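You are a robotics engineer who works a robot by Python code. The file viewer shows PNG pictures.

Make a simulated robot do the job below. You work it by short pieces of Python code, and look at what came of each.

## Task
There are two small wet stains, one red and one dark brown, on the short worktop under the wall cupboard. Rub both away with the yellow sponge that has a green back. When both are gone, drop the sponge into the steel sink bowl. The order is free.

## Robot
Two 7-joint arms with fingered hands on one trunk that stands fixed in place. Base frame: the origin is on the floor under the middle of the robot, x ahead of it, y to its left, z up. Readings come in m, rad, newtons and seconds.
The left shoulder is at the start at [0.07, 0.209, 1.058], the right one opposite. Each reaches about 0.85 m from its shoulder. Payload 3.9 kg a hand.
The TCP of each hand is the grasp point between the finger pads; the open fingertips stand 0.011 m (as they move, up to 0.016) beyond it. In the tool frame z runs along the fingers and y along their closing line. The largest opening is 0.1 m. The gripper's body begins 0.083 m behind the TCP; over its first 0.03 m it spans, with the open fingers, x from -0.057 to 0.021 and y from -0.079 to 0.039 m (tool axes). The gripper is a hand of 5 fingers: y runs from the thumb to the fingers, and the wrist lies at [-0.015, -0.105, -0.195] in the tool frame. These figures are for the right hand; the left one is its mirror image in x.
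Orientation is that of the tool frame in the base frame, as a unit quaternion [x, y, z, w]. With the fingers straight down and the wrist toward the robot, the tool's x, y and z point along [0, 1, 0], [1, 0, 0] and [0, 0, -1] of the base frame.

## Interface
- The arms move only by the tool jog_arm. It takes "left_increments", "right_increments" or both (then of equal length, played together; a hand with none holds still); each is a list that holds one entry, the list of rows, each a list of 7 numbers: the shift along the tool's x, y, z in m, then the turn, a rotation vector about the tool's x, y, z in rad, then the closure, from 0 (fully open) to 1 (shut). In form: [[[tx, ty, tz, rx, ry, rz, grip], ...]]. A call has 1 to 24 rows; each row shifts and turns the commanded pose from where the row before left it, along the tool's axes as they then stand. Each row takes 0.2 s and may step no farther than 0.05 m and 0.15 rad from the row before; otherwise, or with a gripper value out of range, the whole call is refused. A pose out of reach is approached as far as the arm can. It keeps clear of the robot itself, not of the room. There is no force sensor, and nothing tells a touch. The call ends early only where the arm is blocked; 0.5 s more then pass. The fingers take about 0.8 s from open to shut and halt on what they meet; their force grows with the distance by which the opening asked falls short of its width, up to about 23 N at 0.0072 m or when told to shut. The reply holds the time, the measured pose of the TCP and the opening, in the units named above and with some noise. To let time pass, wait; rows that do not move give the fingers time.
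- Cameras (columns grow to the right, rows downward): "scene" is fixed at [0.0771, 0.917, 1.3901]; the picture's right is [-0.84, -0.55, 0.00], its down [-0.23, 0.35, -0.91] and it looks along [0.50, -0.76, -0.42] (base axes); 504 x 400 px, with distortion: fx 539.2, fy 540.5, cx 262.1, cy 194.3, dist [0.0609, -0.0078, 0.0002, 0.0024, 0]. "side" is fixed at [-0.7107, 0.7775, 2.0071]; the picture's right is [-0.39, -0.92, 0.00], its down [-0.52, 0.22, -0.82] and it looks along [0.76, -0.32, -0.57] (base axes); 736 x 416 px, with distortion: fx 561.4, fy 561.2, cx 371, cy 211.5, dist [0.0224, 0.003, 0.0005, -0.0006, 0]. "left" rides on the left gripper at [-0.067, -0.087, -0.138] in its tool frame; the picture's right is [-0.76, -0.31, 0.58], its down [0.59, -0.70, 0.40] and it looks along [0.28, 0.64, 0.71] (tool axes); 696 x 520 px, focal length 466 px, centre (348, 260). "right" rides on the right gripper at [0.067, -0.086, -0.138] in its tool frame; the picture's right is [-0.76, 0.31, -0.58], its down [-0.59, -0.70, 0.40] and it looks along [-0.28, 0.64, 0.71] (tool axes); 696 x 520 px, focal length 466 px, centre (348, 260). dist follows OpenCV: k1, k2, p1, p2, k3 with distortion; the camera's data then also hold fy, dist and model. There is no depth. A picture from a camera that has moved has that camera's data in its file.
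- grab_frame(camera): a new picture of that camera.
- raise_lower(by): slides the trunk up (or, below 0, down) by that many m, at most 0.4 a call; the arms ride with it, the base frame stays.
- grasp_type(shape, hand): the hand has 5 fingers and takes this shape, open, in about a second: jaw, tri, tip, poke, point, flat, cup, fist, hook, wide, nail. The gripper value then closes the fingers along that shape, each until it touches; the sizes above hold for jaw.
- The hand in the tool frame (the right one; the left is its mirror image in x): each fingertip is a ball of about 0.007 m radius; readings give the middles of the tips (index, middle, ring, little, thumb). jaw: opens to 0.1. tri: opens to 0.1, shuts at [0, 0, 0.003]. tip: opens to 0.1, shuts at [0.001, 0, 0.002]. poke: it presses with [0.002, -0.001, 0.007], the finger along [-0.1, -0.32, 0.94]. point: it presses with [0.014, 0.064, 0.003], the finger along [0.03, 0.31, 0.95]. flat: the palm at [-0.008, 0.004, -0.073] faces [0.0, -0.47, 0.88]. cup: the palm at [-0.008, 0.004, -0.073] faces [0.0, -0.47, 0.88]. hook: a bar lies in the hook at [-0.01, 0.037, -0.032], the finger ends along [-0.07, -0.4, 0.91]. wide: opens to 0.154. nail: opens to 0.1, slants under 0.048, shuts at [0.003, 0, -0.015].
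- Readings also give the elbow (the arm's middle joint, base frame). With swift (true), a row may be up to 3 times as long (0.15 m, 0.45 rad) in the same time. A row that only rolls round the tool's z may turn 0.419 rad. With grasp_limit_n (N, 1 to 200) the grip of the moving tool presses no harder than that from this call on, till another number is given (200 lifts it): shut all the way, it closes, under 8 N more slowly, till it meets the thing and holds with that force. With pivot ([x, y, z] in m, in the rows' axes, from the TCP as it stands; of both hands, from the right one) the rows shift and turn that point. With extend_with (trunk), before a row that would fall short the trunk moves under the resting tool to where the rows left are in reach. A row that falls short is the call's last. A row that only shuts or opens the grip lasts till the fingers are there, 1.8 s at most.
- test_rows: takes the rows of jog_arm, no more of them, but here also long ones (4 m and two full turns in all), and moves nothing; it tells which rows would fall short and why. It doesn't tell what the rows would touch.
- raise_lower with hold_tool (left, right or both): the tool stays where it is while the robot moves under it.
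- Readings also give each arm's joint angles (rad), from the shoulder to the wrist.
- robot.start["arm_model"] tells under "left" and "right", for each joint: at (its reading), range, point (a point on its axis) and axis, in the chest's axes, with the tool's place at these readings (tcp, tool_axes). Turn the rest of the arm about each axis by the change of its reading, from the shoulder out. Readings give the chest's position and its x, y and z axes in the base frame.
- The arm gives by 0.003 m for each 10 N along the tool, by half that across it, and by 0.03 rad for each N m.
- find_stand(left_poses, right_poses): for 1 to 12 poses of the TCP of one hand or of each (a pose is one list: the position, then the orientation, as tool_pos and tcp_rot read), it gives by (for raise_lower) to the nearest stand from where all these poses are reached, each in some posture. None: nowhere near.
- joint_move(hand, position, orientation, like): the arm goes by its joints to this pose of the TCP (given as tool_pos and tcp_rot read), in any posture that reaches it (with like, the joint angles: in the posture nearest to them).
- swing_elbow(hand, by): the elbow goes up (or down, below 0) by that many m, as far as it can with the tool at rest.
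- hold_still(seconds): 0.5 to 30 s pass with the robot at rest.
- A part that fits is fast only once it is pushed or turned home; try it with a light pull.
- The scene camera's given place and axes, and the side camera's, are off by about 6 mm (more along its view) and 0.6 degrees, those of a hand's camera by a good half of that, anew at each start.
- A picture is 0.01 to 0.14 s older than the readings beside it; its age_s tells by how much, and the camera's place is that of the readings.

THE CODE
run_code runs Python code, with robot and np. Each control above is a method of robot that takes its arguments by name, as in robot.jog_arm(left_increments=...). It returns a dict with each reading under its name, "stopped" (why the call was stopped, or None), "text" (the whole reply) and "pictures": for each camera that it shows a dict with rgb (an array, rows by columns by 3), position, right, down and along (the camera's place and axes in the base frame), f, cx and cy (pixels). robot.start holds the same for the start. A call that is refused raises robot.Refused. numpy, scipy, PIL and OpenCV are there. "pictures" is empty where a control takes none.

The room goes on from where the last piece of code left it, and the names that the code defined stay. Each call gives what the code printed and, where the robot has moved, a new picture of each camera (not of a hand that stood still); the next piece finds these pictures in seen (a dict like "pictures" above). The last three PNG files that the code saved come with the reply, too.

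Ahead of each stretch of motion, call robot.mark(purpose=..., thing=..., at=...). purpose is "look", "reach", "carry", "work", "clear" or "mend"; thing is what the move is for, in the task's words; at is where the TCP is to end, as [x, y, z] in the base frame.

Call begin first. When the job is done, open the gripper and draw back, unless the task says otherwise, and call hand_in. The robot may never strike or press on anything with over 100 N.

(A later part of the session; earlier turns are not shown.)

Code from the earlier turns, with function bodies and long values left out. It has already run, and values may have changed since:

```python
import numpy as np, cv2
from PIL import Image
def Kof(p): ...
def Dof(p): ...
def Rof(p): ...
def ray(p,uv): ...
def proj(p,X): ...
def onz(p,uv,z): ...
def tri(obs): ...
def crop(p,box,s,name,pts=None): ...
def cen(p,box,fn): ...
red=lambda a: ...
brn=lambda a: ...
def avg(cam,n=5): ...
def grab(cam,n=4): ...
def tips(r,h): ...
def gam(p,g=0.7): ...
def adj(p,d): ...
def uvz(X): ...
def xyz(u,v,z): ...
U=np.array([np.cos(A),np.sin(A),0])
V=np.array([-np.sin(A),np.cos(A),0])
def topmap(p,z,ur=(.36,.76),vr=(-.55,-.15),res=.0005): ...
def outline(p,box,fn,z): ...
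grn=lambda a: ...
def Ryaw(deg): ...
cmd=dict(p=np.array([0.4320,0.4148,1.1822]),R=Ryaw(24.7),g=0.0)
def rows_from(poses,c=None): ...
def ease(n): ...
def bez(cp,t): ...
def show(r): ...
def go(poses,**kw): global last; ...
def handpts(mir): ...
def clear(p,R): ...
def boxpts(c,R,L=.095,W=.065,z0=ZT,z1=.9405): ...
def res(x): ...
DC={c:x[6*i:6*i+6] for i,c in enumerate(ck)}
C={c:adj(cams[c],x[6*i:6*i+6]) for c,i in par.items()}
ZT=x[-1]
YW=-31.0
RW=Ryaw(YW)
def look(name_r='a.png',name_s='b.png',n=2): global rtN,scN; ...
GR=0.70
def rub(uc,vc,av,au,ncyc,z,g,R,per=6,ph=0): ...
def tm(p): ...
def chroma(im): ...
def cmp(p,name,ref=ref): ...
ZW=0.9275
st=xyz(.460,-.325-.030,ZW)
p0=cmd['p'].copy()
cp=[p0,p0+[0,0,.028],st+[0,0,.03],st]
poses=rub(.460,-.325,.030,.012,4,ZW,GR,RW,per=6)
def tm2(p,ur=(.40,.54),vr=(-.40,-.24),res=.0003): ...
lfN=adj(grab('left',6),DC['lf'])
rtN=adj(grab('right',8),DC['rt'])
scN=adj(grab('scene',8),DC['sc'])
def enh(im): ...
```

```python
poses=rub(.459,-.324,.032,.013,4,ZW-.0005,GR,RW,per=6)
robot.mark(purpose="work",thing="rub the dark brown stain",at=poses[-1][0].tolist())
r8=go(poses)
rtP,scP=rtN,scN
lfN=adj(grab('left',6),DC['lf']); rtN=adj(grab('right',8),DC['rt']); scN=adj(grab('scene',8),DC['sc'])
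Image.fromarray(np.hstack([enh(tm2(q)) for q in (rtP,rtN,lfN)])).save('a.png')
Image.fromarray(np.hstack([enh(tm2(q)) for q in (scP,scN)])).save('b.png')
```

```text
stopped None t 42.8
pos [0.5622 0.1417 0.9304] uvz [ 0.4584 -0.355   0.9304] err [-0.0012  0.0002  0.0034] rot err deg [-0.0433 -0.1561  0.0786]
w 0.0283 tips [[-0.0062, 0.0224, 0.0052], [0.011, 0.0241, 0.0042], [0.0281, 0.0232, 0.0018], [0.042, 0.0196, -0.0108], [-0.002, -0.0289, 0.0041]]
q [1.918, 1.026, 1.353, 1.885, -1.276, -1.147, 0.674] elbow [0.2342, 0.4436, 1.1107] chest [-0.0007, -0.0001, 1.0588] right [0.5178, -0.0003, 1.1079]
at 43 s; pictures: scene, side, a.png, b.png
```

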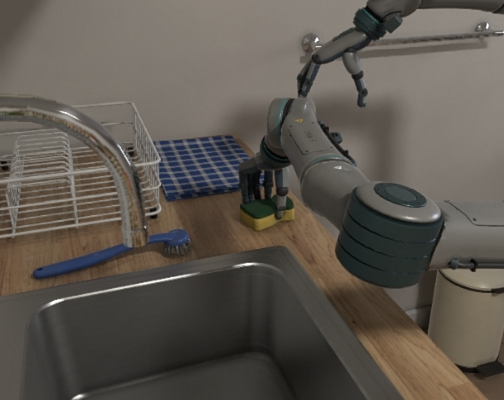

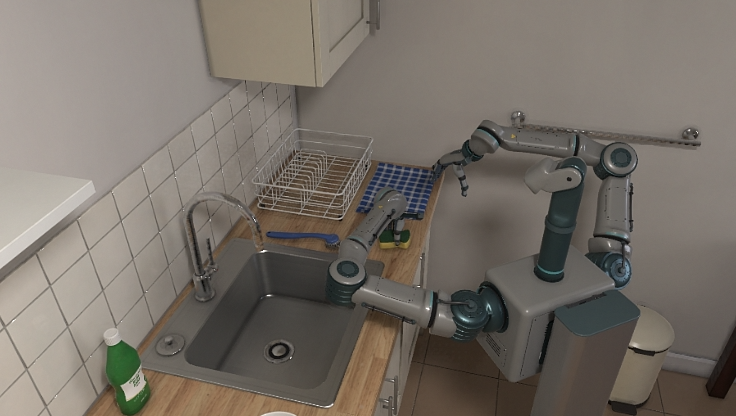

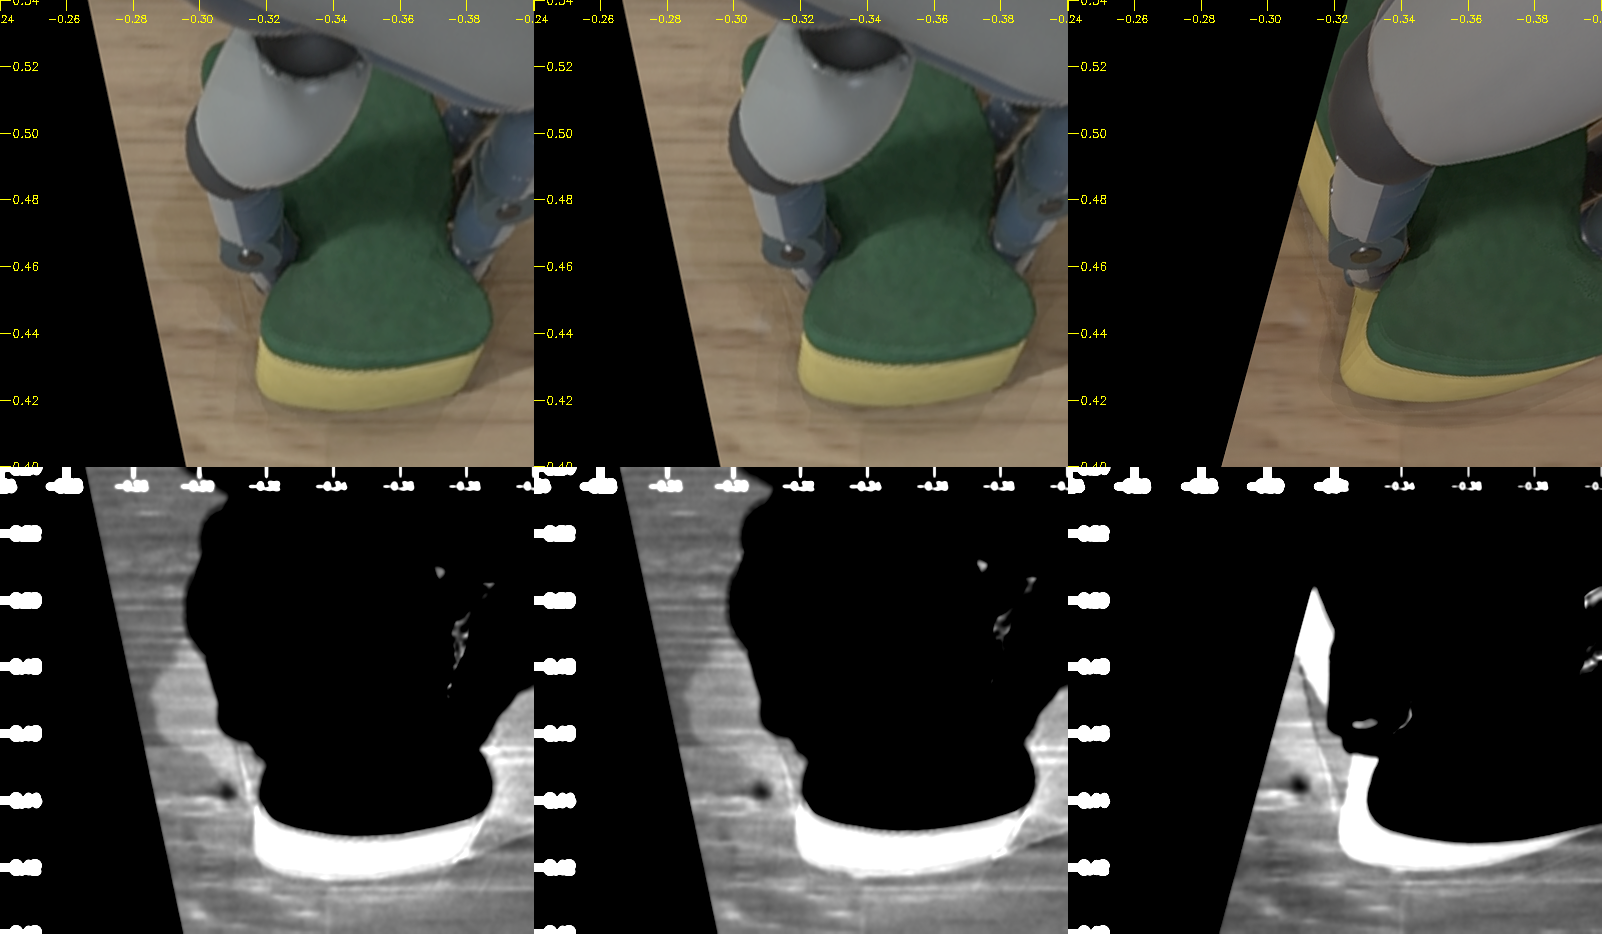

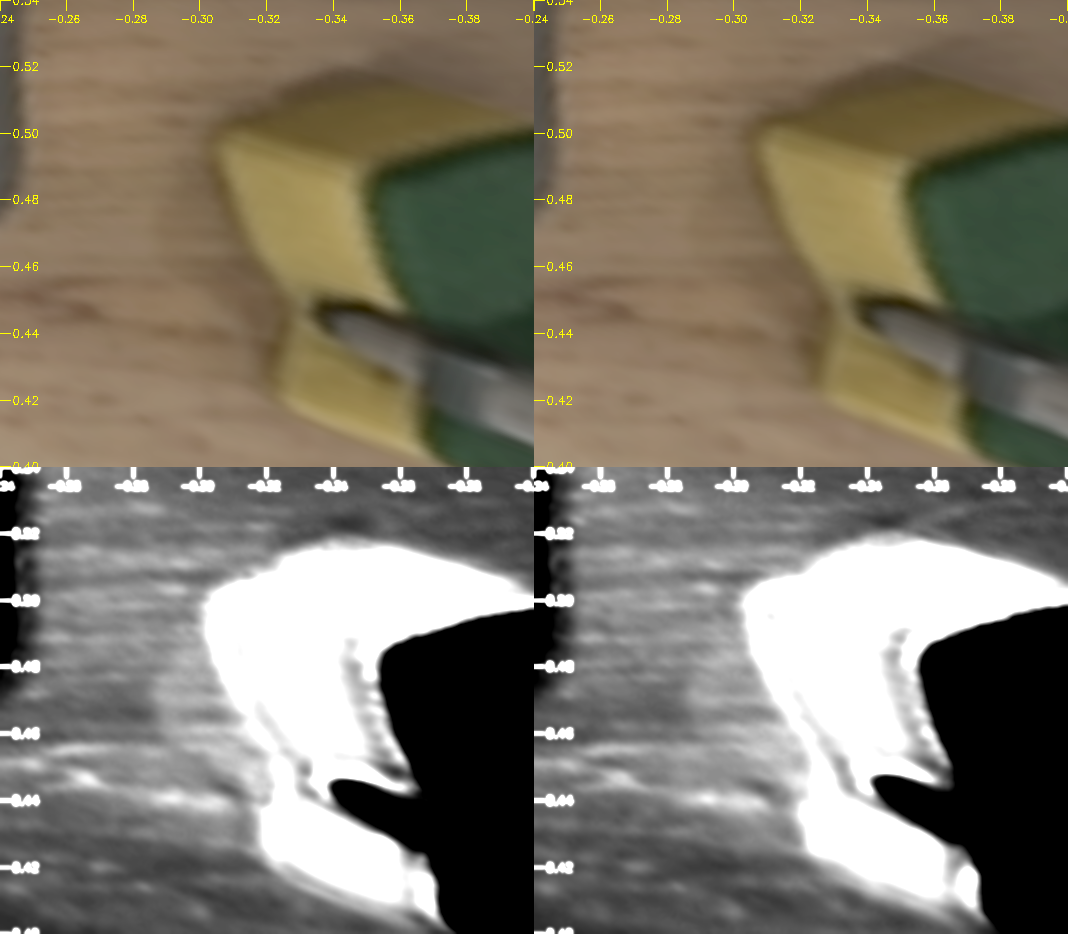

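```python
def patch(p,u0,u1,v0,v1):
    uu,vv=np.meshgrid(np.linspace(u0,u1,20),np.linspace(v0,v1,20))
    X=uu[...,None]*U+vv[...,None]*V+np.array([0,0,ZT]); px=proj(p,X.reshape(-1,3)).astype(np.float32)
    return cv2.remap(p['rgb'].astype(np.float32),px[:,0][None],px[:,1][None],cv2.INTER_LINEAR)[0].mean(0)
def film(p):
    return patch(p,.464,.474,-.298,-.290)/patch(p,.464,.474,-.2845,-.2815)
def filmS(p): return patch(p,.462,.474,-.297,-.290)/patch(p,.462,.474,-.282,-.272)
print('rt',film(rtP),film(rtN)); print('sc',filmS(scP),filmS(scN))
h=robot.hold_still(seconds=8)
rtQ=adj(grab('right',8),DC['rt']); scQ=adj(grab('scene',8),DC['sc'])
print(h['time_s'],'rt',film(rtQ),'sc',filmS(scQ))
Image.fromarray(np.hstack([enh(tm2(q)) for q in (rtP,rtN,rtQ)])).save('a.png')
Image.fromarray(np.hstack([enh(tm2(q,(.50,.64),(-.47,-.31))) for q in (C['sc'],scP,scQ)])).save('b.png')
```

```text
rt [0.9668 0.9331 0.8758] [1.0195 0.9912 0.9493]
sc [0.893  0.8667 0.8167] [0.923  0.9076 0.8593]
50.8 rt [1.0559 1.037  1.0124] sc [0.9481 0.9416 0.907 ]
at 51 s; pictures: scene, side, a.png, b.png
```

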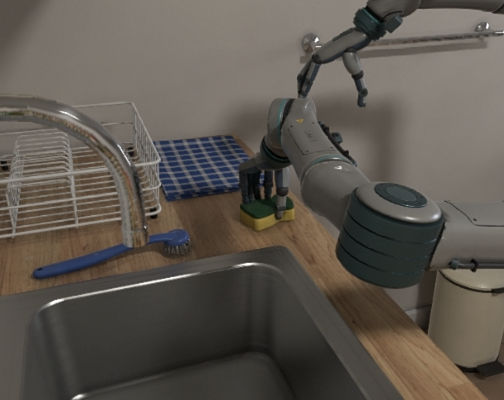

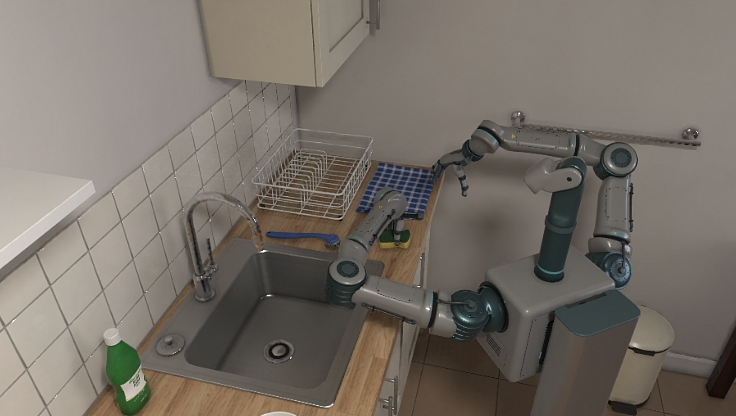

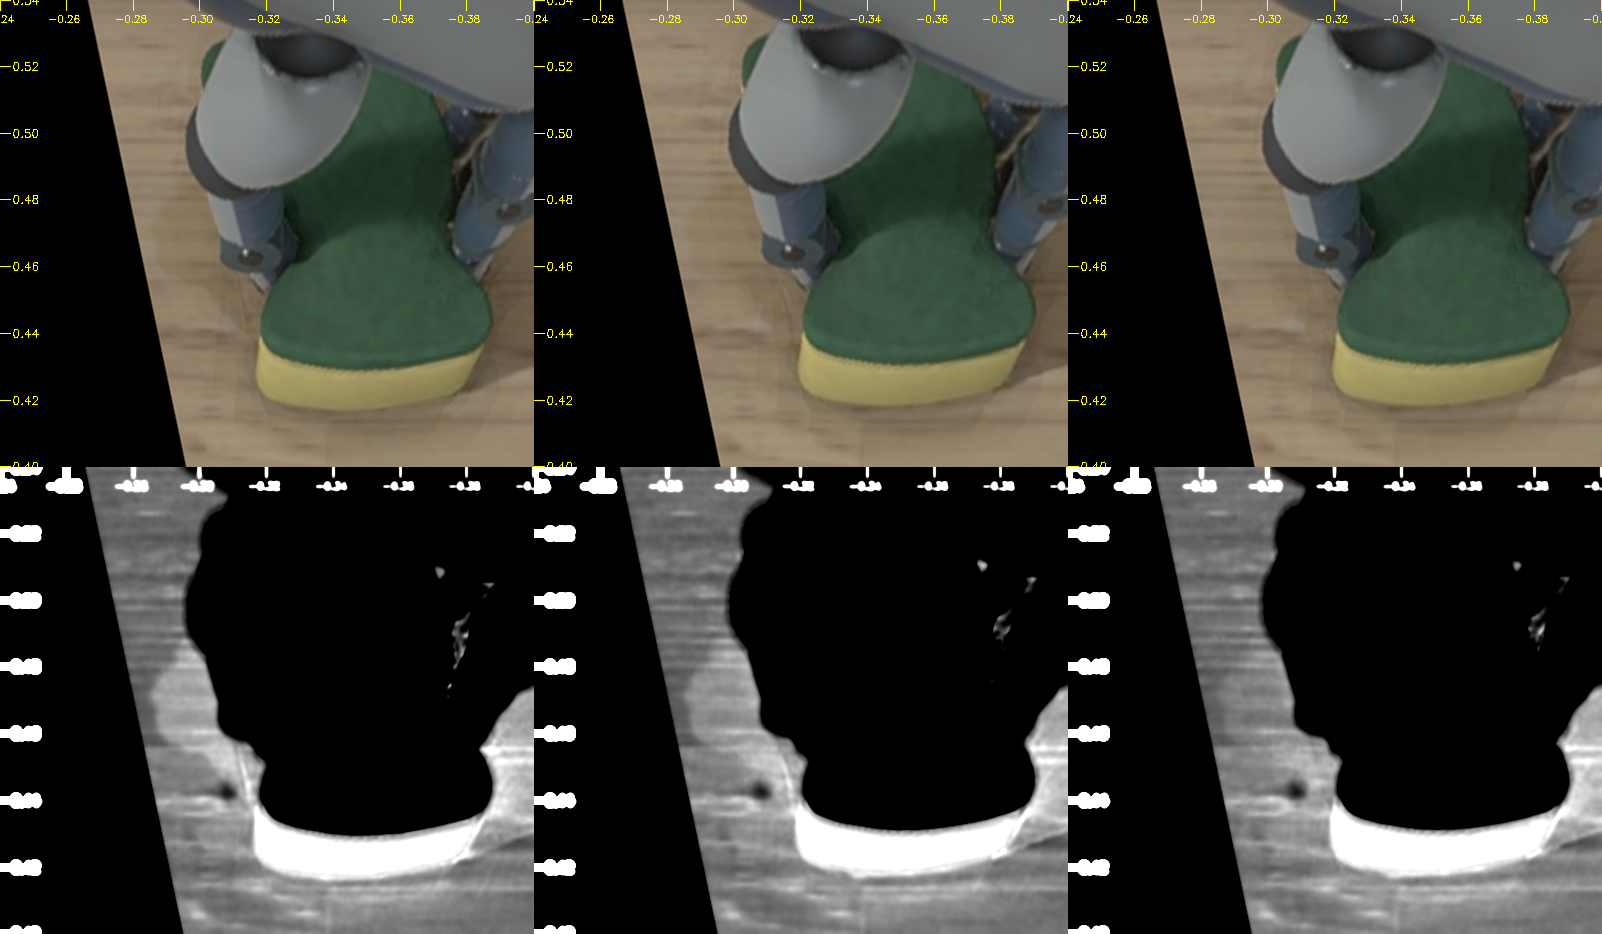

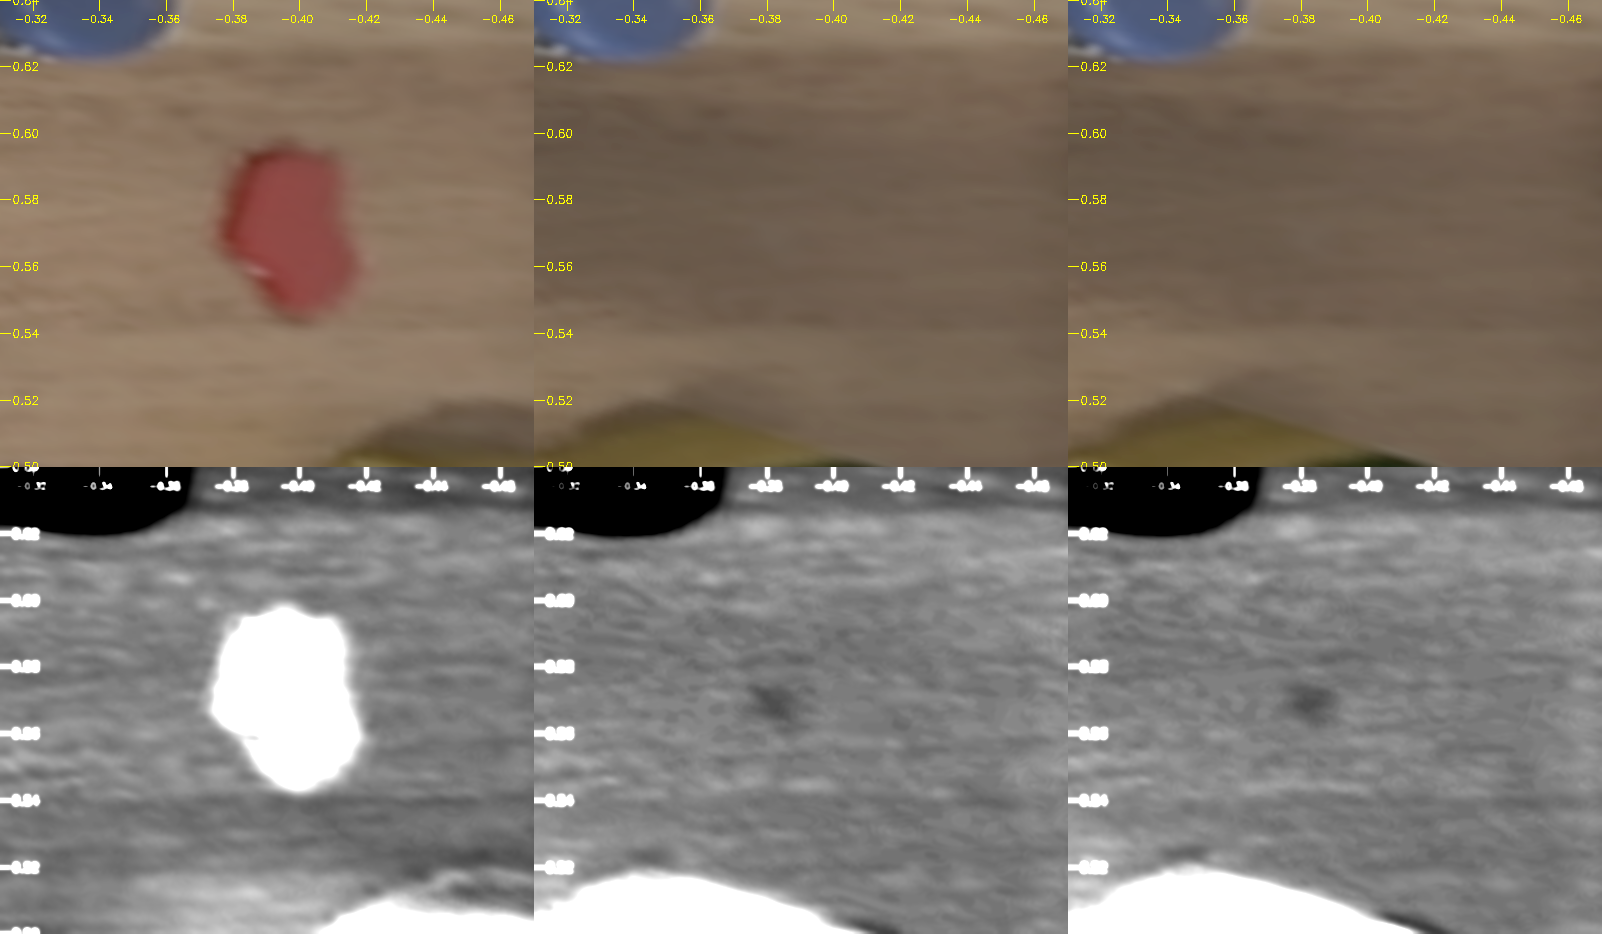

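```python
D=xyz(.615,-.065,.89); YD=-5.0
p0=cmd['p'].copy()
cp=[p0,p0+[0,0,.085],D+[0,0,.17],D]
poses=[(bez(cp,t),Ryaw(YW+(YD-YW)*np.clip((t-.08)/.85,0,1)),GR) for t in ease(14)]
print(np.array([uvz(p[0]) for p in poses])); rows=rows_from(poses); print(max(np.linalg.norm(r[:3]) for r in rows))
print(robot.test_rows(left_increments=[rows])['text'])
```

```text
[[ 0.4591 -0.3558  0.9307]
 [ 0.4604 -0.3534  0.9408]
 [ 0.465  -0.3448  0.9553]
 [ 0.475  -0.3262  0.9718]
 [ 0.491  -0.2962  0.9874]
 [ 0.5125 -0.2562  0.9991]
 [ 0.537  -0.2105  1.0041]
 [ 0.5615 -0.1648  1.0005]
 [ 0.583  -0.1248  0.9876]
 [ 0.599  -0.0948  0.9668]
 [ 0.609  -0.0762  0.9414]
 [ 0.6136 -0.0676  0.9163]
 [ 0.6149 -0.0652  0.8973]
 [ 0.615  -0.065   0.89  ]]
0.052146887258384456
every row is in reach
left fingertips at the last pose, as now bent (base frame): [[0.453, 0.436, 0.885], [0.456, 0.452, 0.886], [0.457, 0.469, 0.889], [0.454, 0.484, 0.901], [0.402, 0.444, 0.886]]
at 51 s; pictures: scene, side
```

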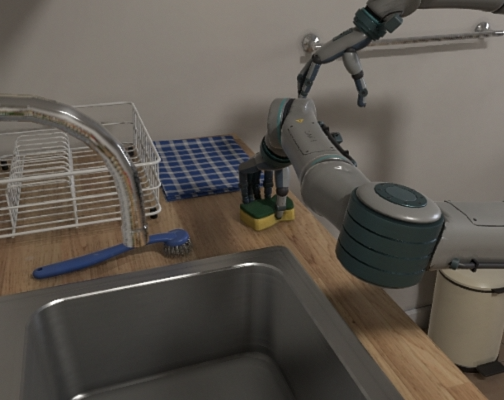

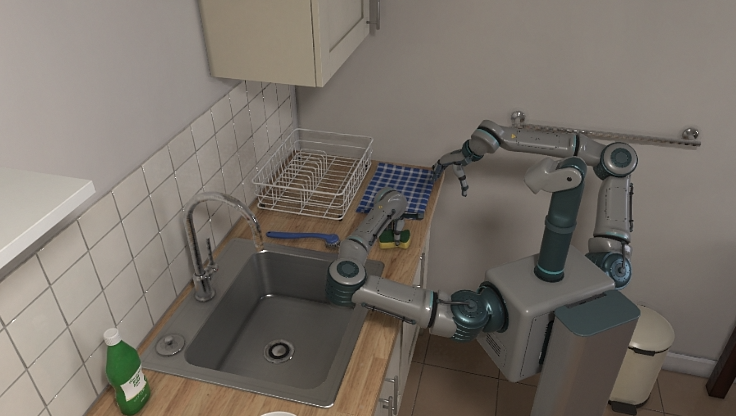

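```python
D=xyz(.607,-.068,.89)
cp=[p0,p0+[0,0,.085],D+[0,0,.17],D]
poses=[(bez(cp,t),Ryaw(YW+(YD-YW)*np.clip((t-.08)/.85,0,1)),GR) for t in ease(16)]
robot.mark(purpose="carry",thing="sponge to the steel sink bowl",at=D.tolist())
r9=go(poses)
rtZ=adj(grab('right',8),DC['rt']); scZ=adj(grab('scene',8),DC['sc'])
Image.fromarray(np.hstack([enh(tm2(q,(.39,.66),(-.49,-.23),.0005)) for q in (C['rt'],rtZ,scZ)])).save('a.png')
Image.fromarray(rtZ['rgb']).save('b.png')
```

```text
stopped None t 54.2
pos [0.4282 0.4357 0.8875] uvz [ 0.6071 -0.0681  0.8875] err [ 0.0001 -0.     -0.0025] rot err deg [ 0.1548 -0.169  -0.0561]
w 0.0275 tips [[-0.0062, 0.0224, 0.0052], [0.011, 0.0241, 0.0042], [0.0281, 0.0232, 0.0018], [0.0435, 0.0186, -0.0115], [-0.002, -0.0289, 0.0041]]
q [2.066, 1.976, 1.265, 2.121, -1.314, -1.367, 0.469] elbow [-0.0025, 0.4849, 1.0065] chest [0.0004, 0.0002, 1.0588] right [0.518, -0.0001, 1.1076]
at 54 s; pictures: scene, left, side, a.png, b.png
```

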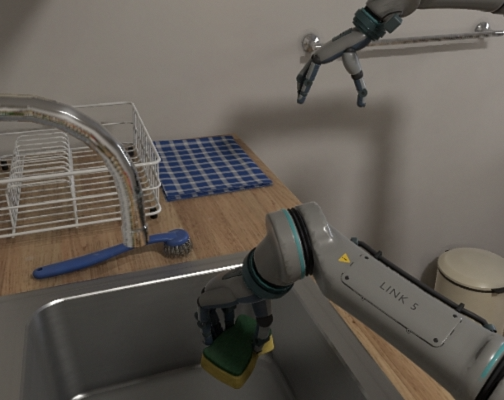

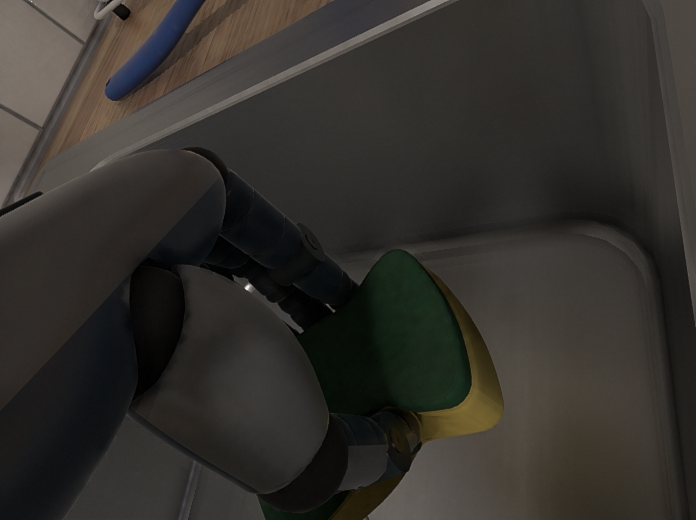

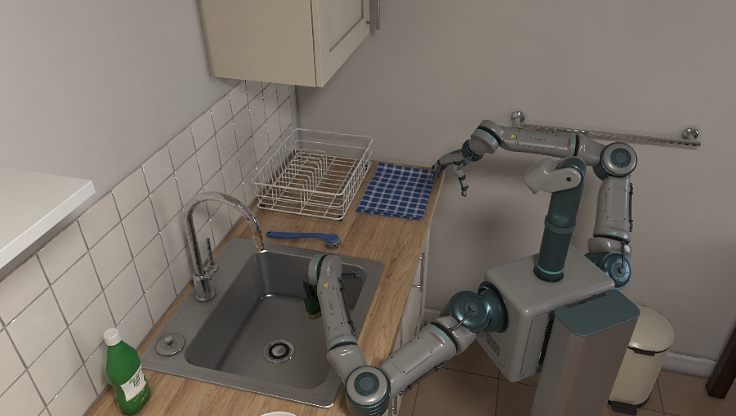

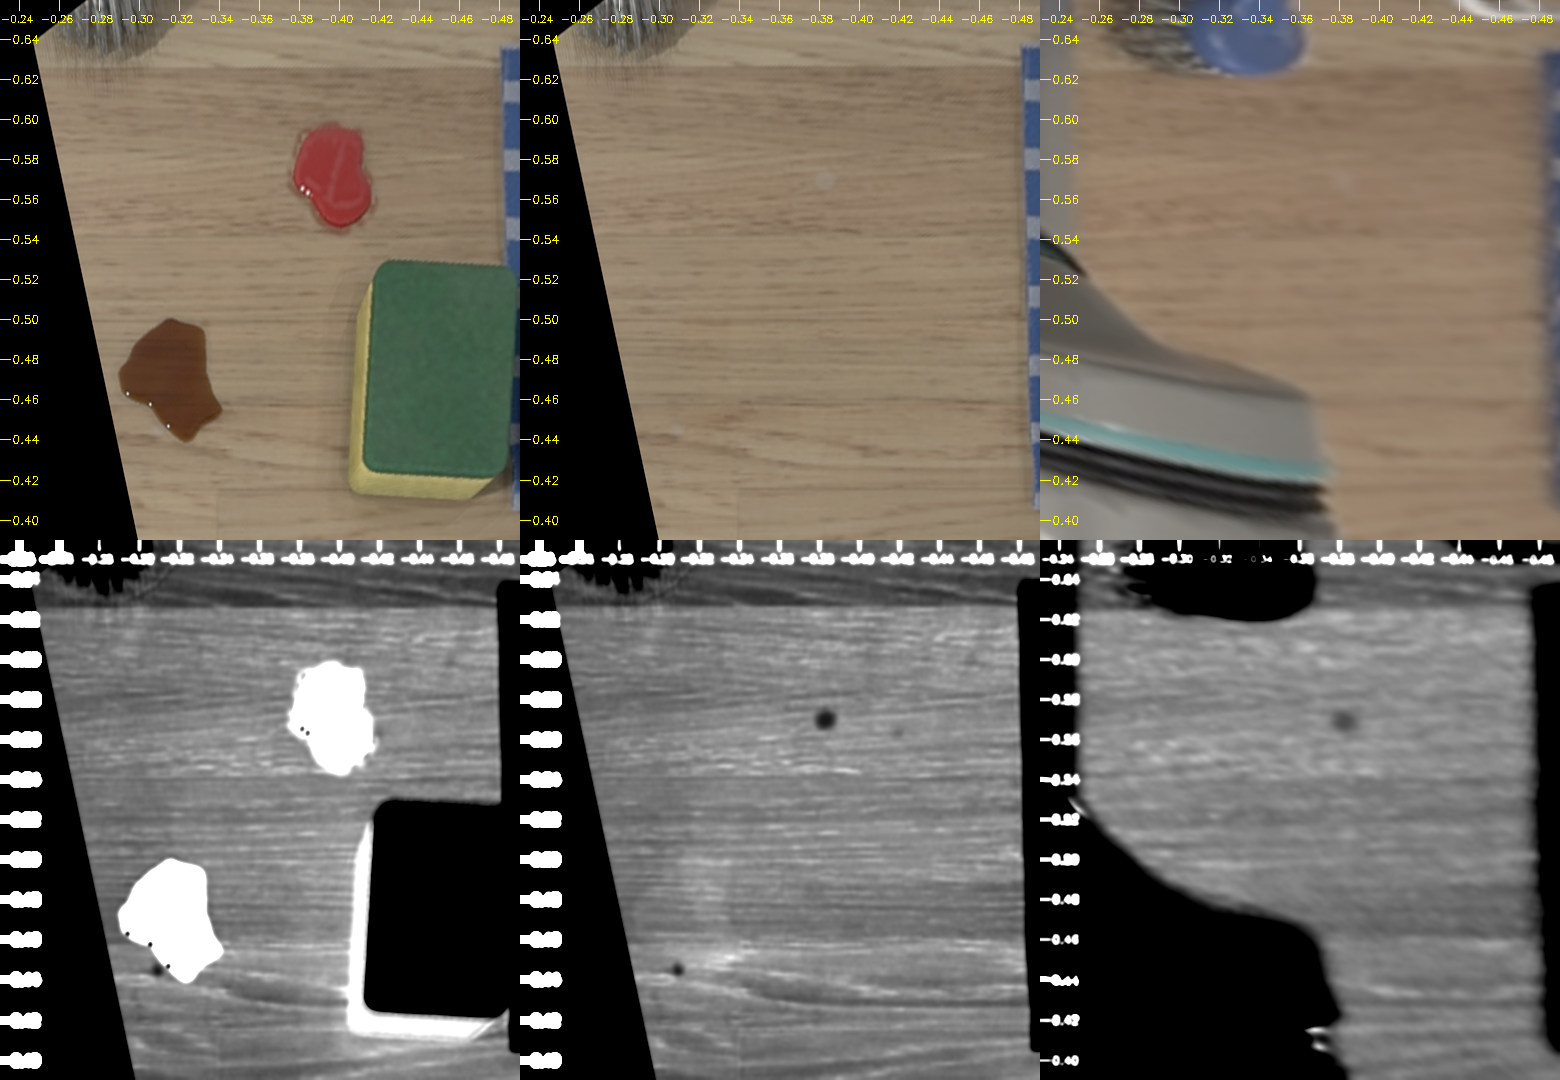

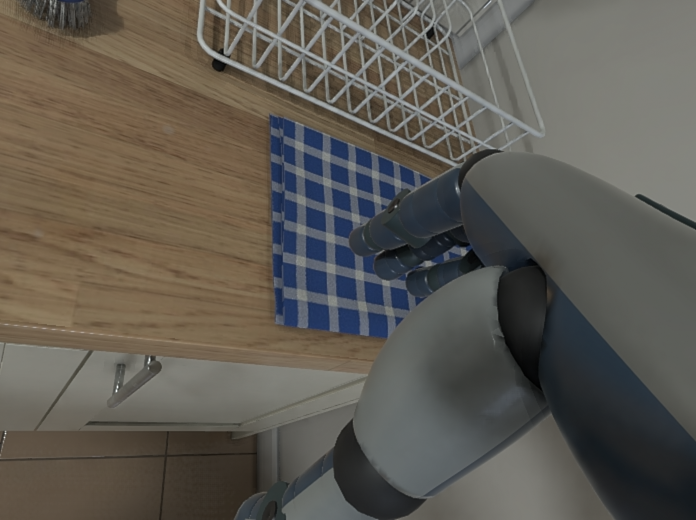

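```python
h=robot.hold_still(seconds=6); show(h)
rtY=adj(grab('right',8),DC['rt'])
Image.fromarray(np.hstack([enh(tm2(q,(.41,.53),(-.38,-.27),.00022)) for q in (C['rt'],rtZ,rtY)])).save('a.png')
crop(gam(rtY),(0,70,290,300),4,'b.png')
```

```text
stopped None t 60.2
pos [0.4282 0.4356 0.888 ] uvz [ 0.607  -0.0682  0.888 ] err [ 0.0001 -0.0001 -0.002 ] rot err deg [-0.0071 -0.1619 -0.0561]
w 0.0275 tips [[-0.0062, 0.0224, 0.0052], [0.011, 0.0241, 0.0042], [0.0281, 0.0232, 0.0018], [0.0435, 0.0186, -0.0115], [-0.002, -0.0289, 0.0041]]
q [2.066, 1.976, 1.265, 2.121, -1.314, -1.368, 0.471] elbow [-0.0025, 0.4849, 1.0065] chest [0.0004, 0.0002, 1.0588] right [0.518, -0.0001, 1.1075]
at 60 s; pictures: scene, side, a.png, b.png
```

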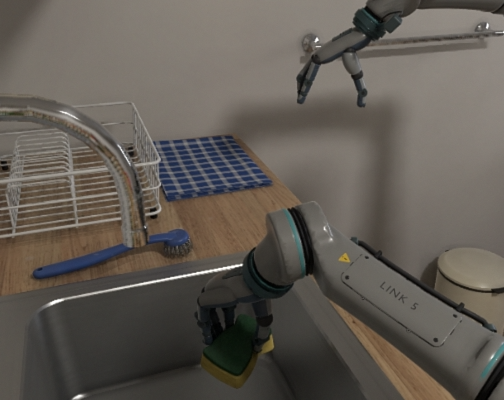

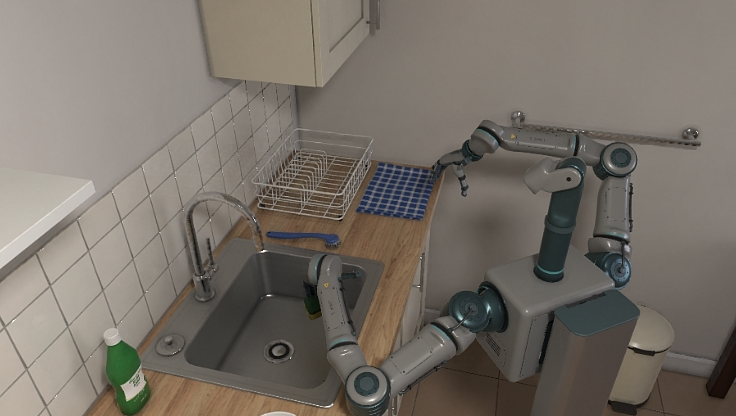

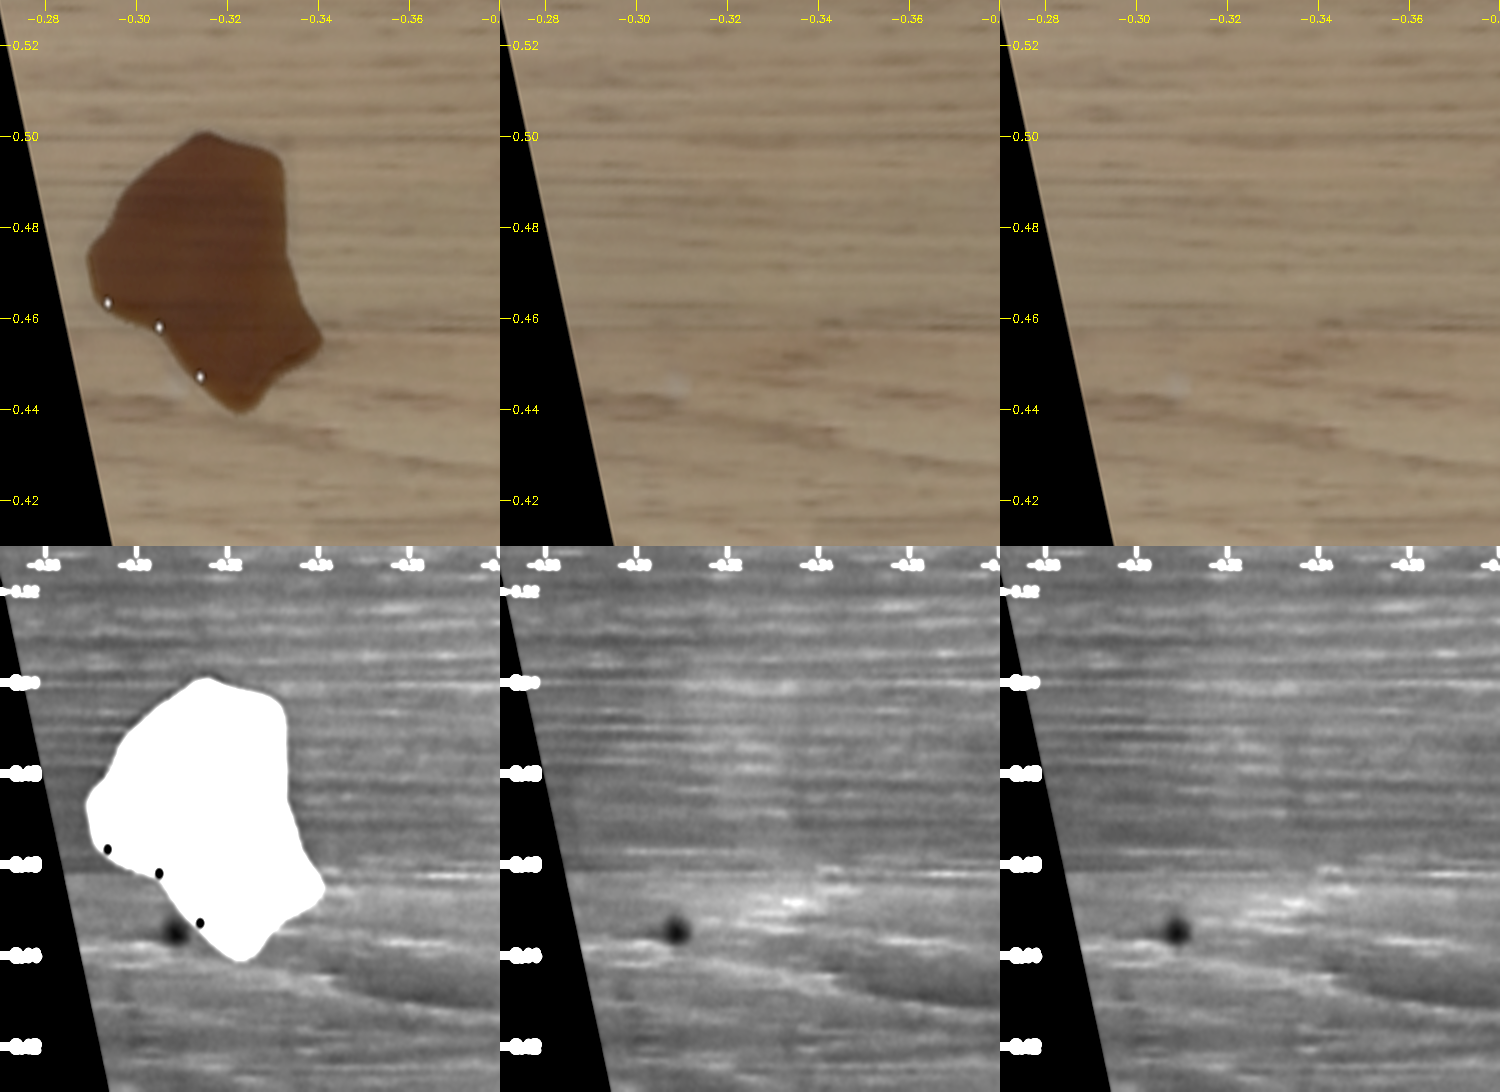

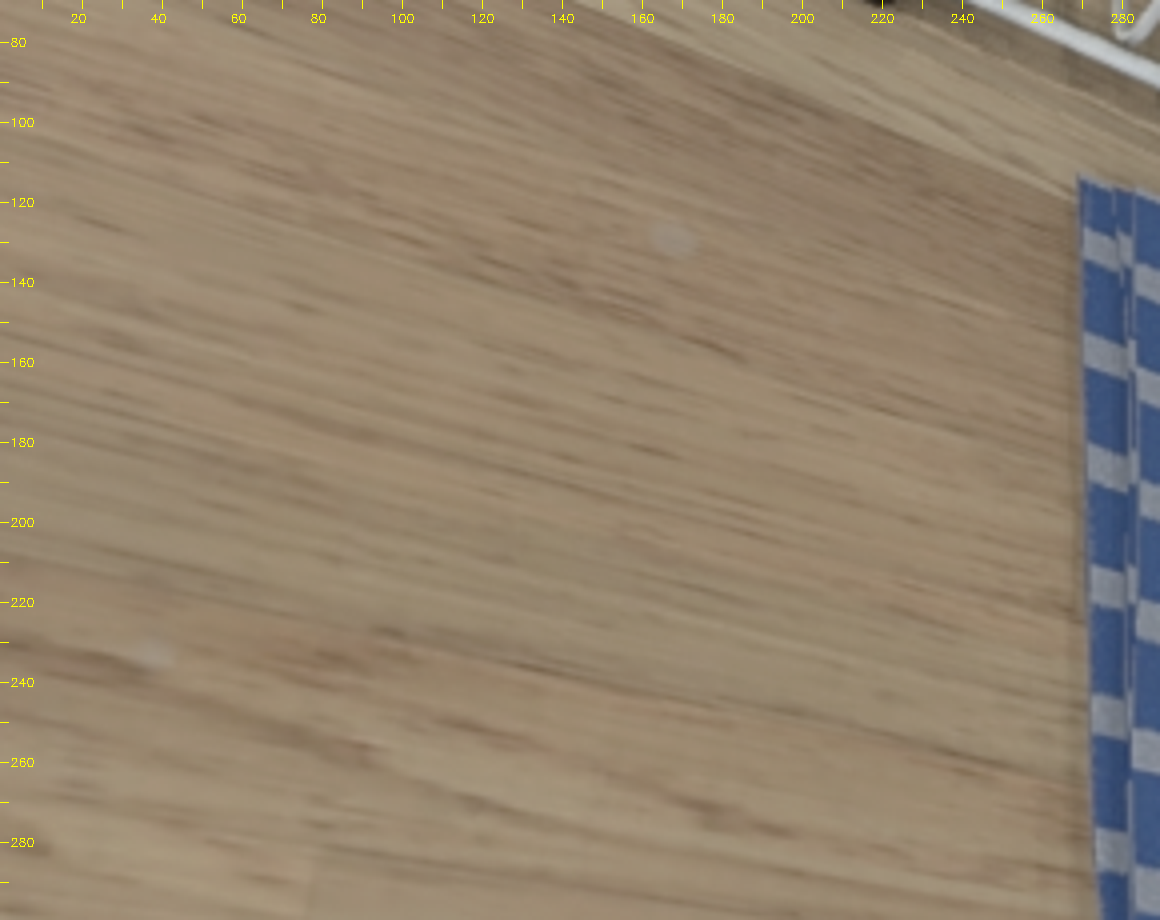

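```python
E=xyz(.565,-.10,1.09); RD=cmd['R'].copy(); p0=cmd['p'].copy()
cp=[p0,p0+[0,0,.12],E]
poses=[(p0,RD,0.0)]+[(bez(cp,t),RD,0.0) for t in ease(9)]
rows=rows_from(poses); print(max(np.linalg.norm(r[:3]) for r in rows)); t=robot.test_rows(left_increments=[rows])['text']; print(t)
assert 'every row is in reach' in t
robot.mark(purpose="clear",thing="sponge dropped in the sink bowl",at=E.tolist())
r10=go(poses)
```

```text
0.034333559873639216
every row is in reach
left fingertips at the last pose, as now bent (base frame): [[0.45, 0.375, 1.085], [0.453, 0.392, 1.086], [0.454, 0.409, 1.089], [0.45, 0.424, 1.101], [0.399, 0.383, 1.086]]
stopped None t 63.2
pos [0.4285 0.3843 1.0915] uvz [ 0.5668 -0.1001  1.0915] err [0.0012 0.0014 0.0015] rot err deg [-0.0071 -0.1619 -0.0561]
w 0.0994 tips [[-0.0073, 0.0557, 0.0004], [0.0112, 0.057, 0.0041], [0.0281, 0.0581, 0.0], [0.0427, 0.053, -0.0204], [0.0005, -0.0582, 0.0032]]
q [2.192, 1.621, 1.676, 1.977, -0.829, -1.991, 0.949] elbow [0.0806, 0.4975, 1.0691] chest [0.0004, 0.0001, 1.0588] right [0.5179, -0.0002, 1.1075]
at 63 s; pictures: scene, left, side
```

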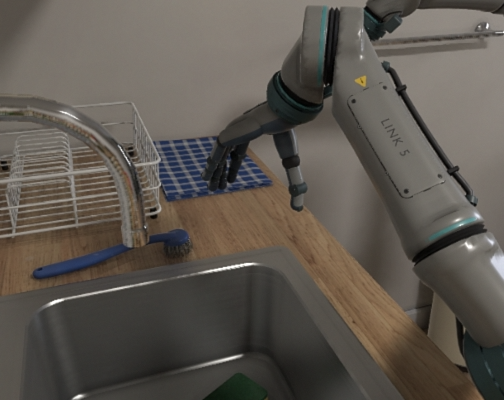

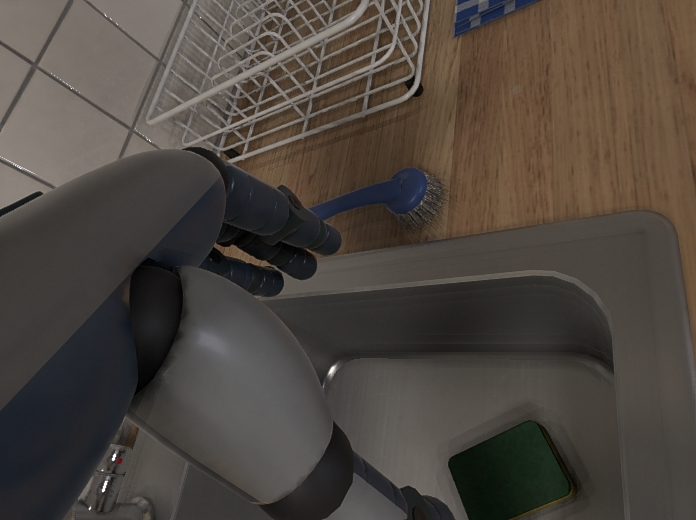

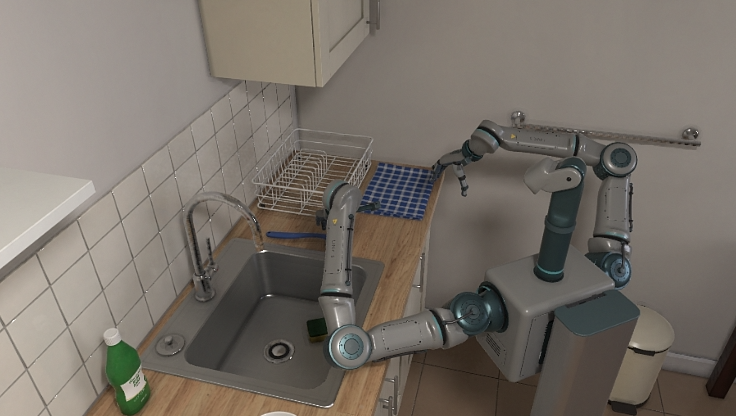

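Request:
hand_in()

```text
Handed in.
```

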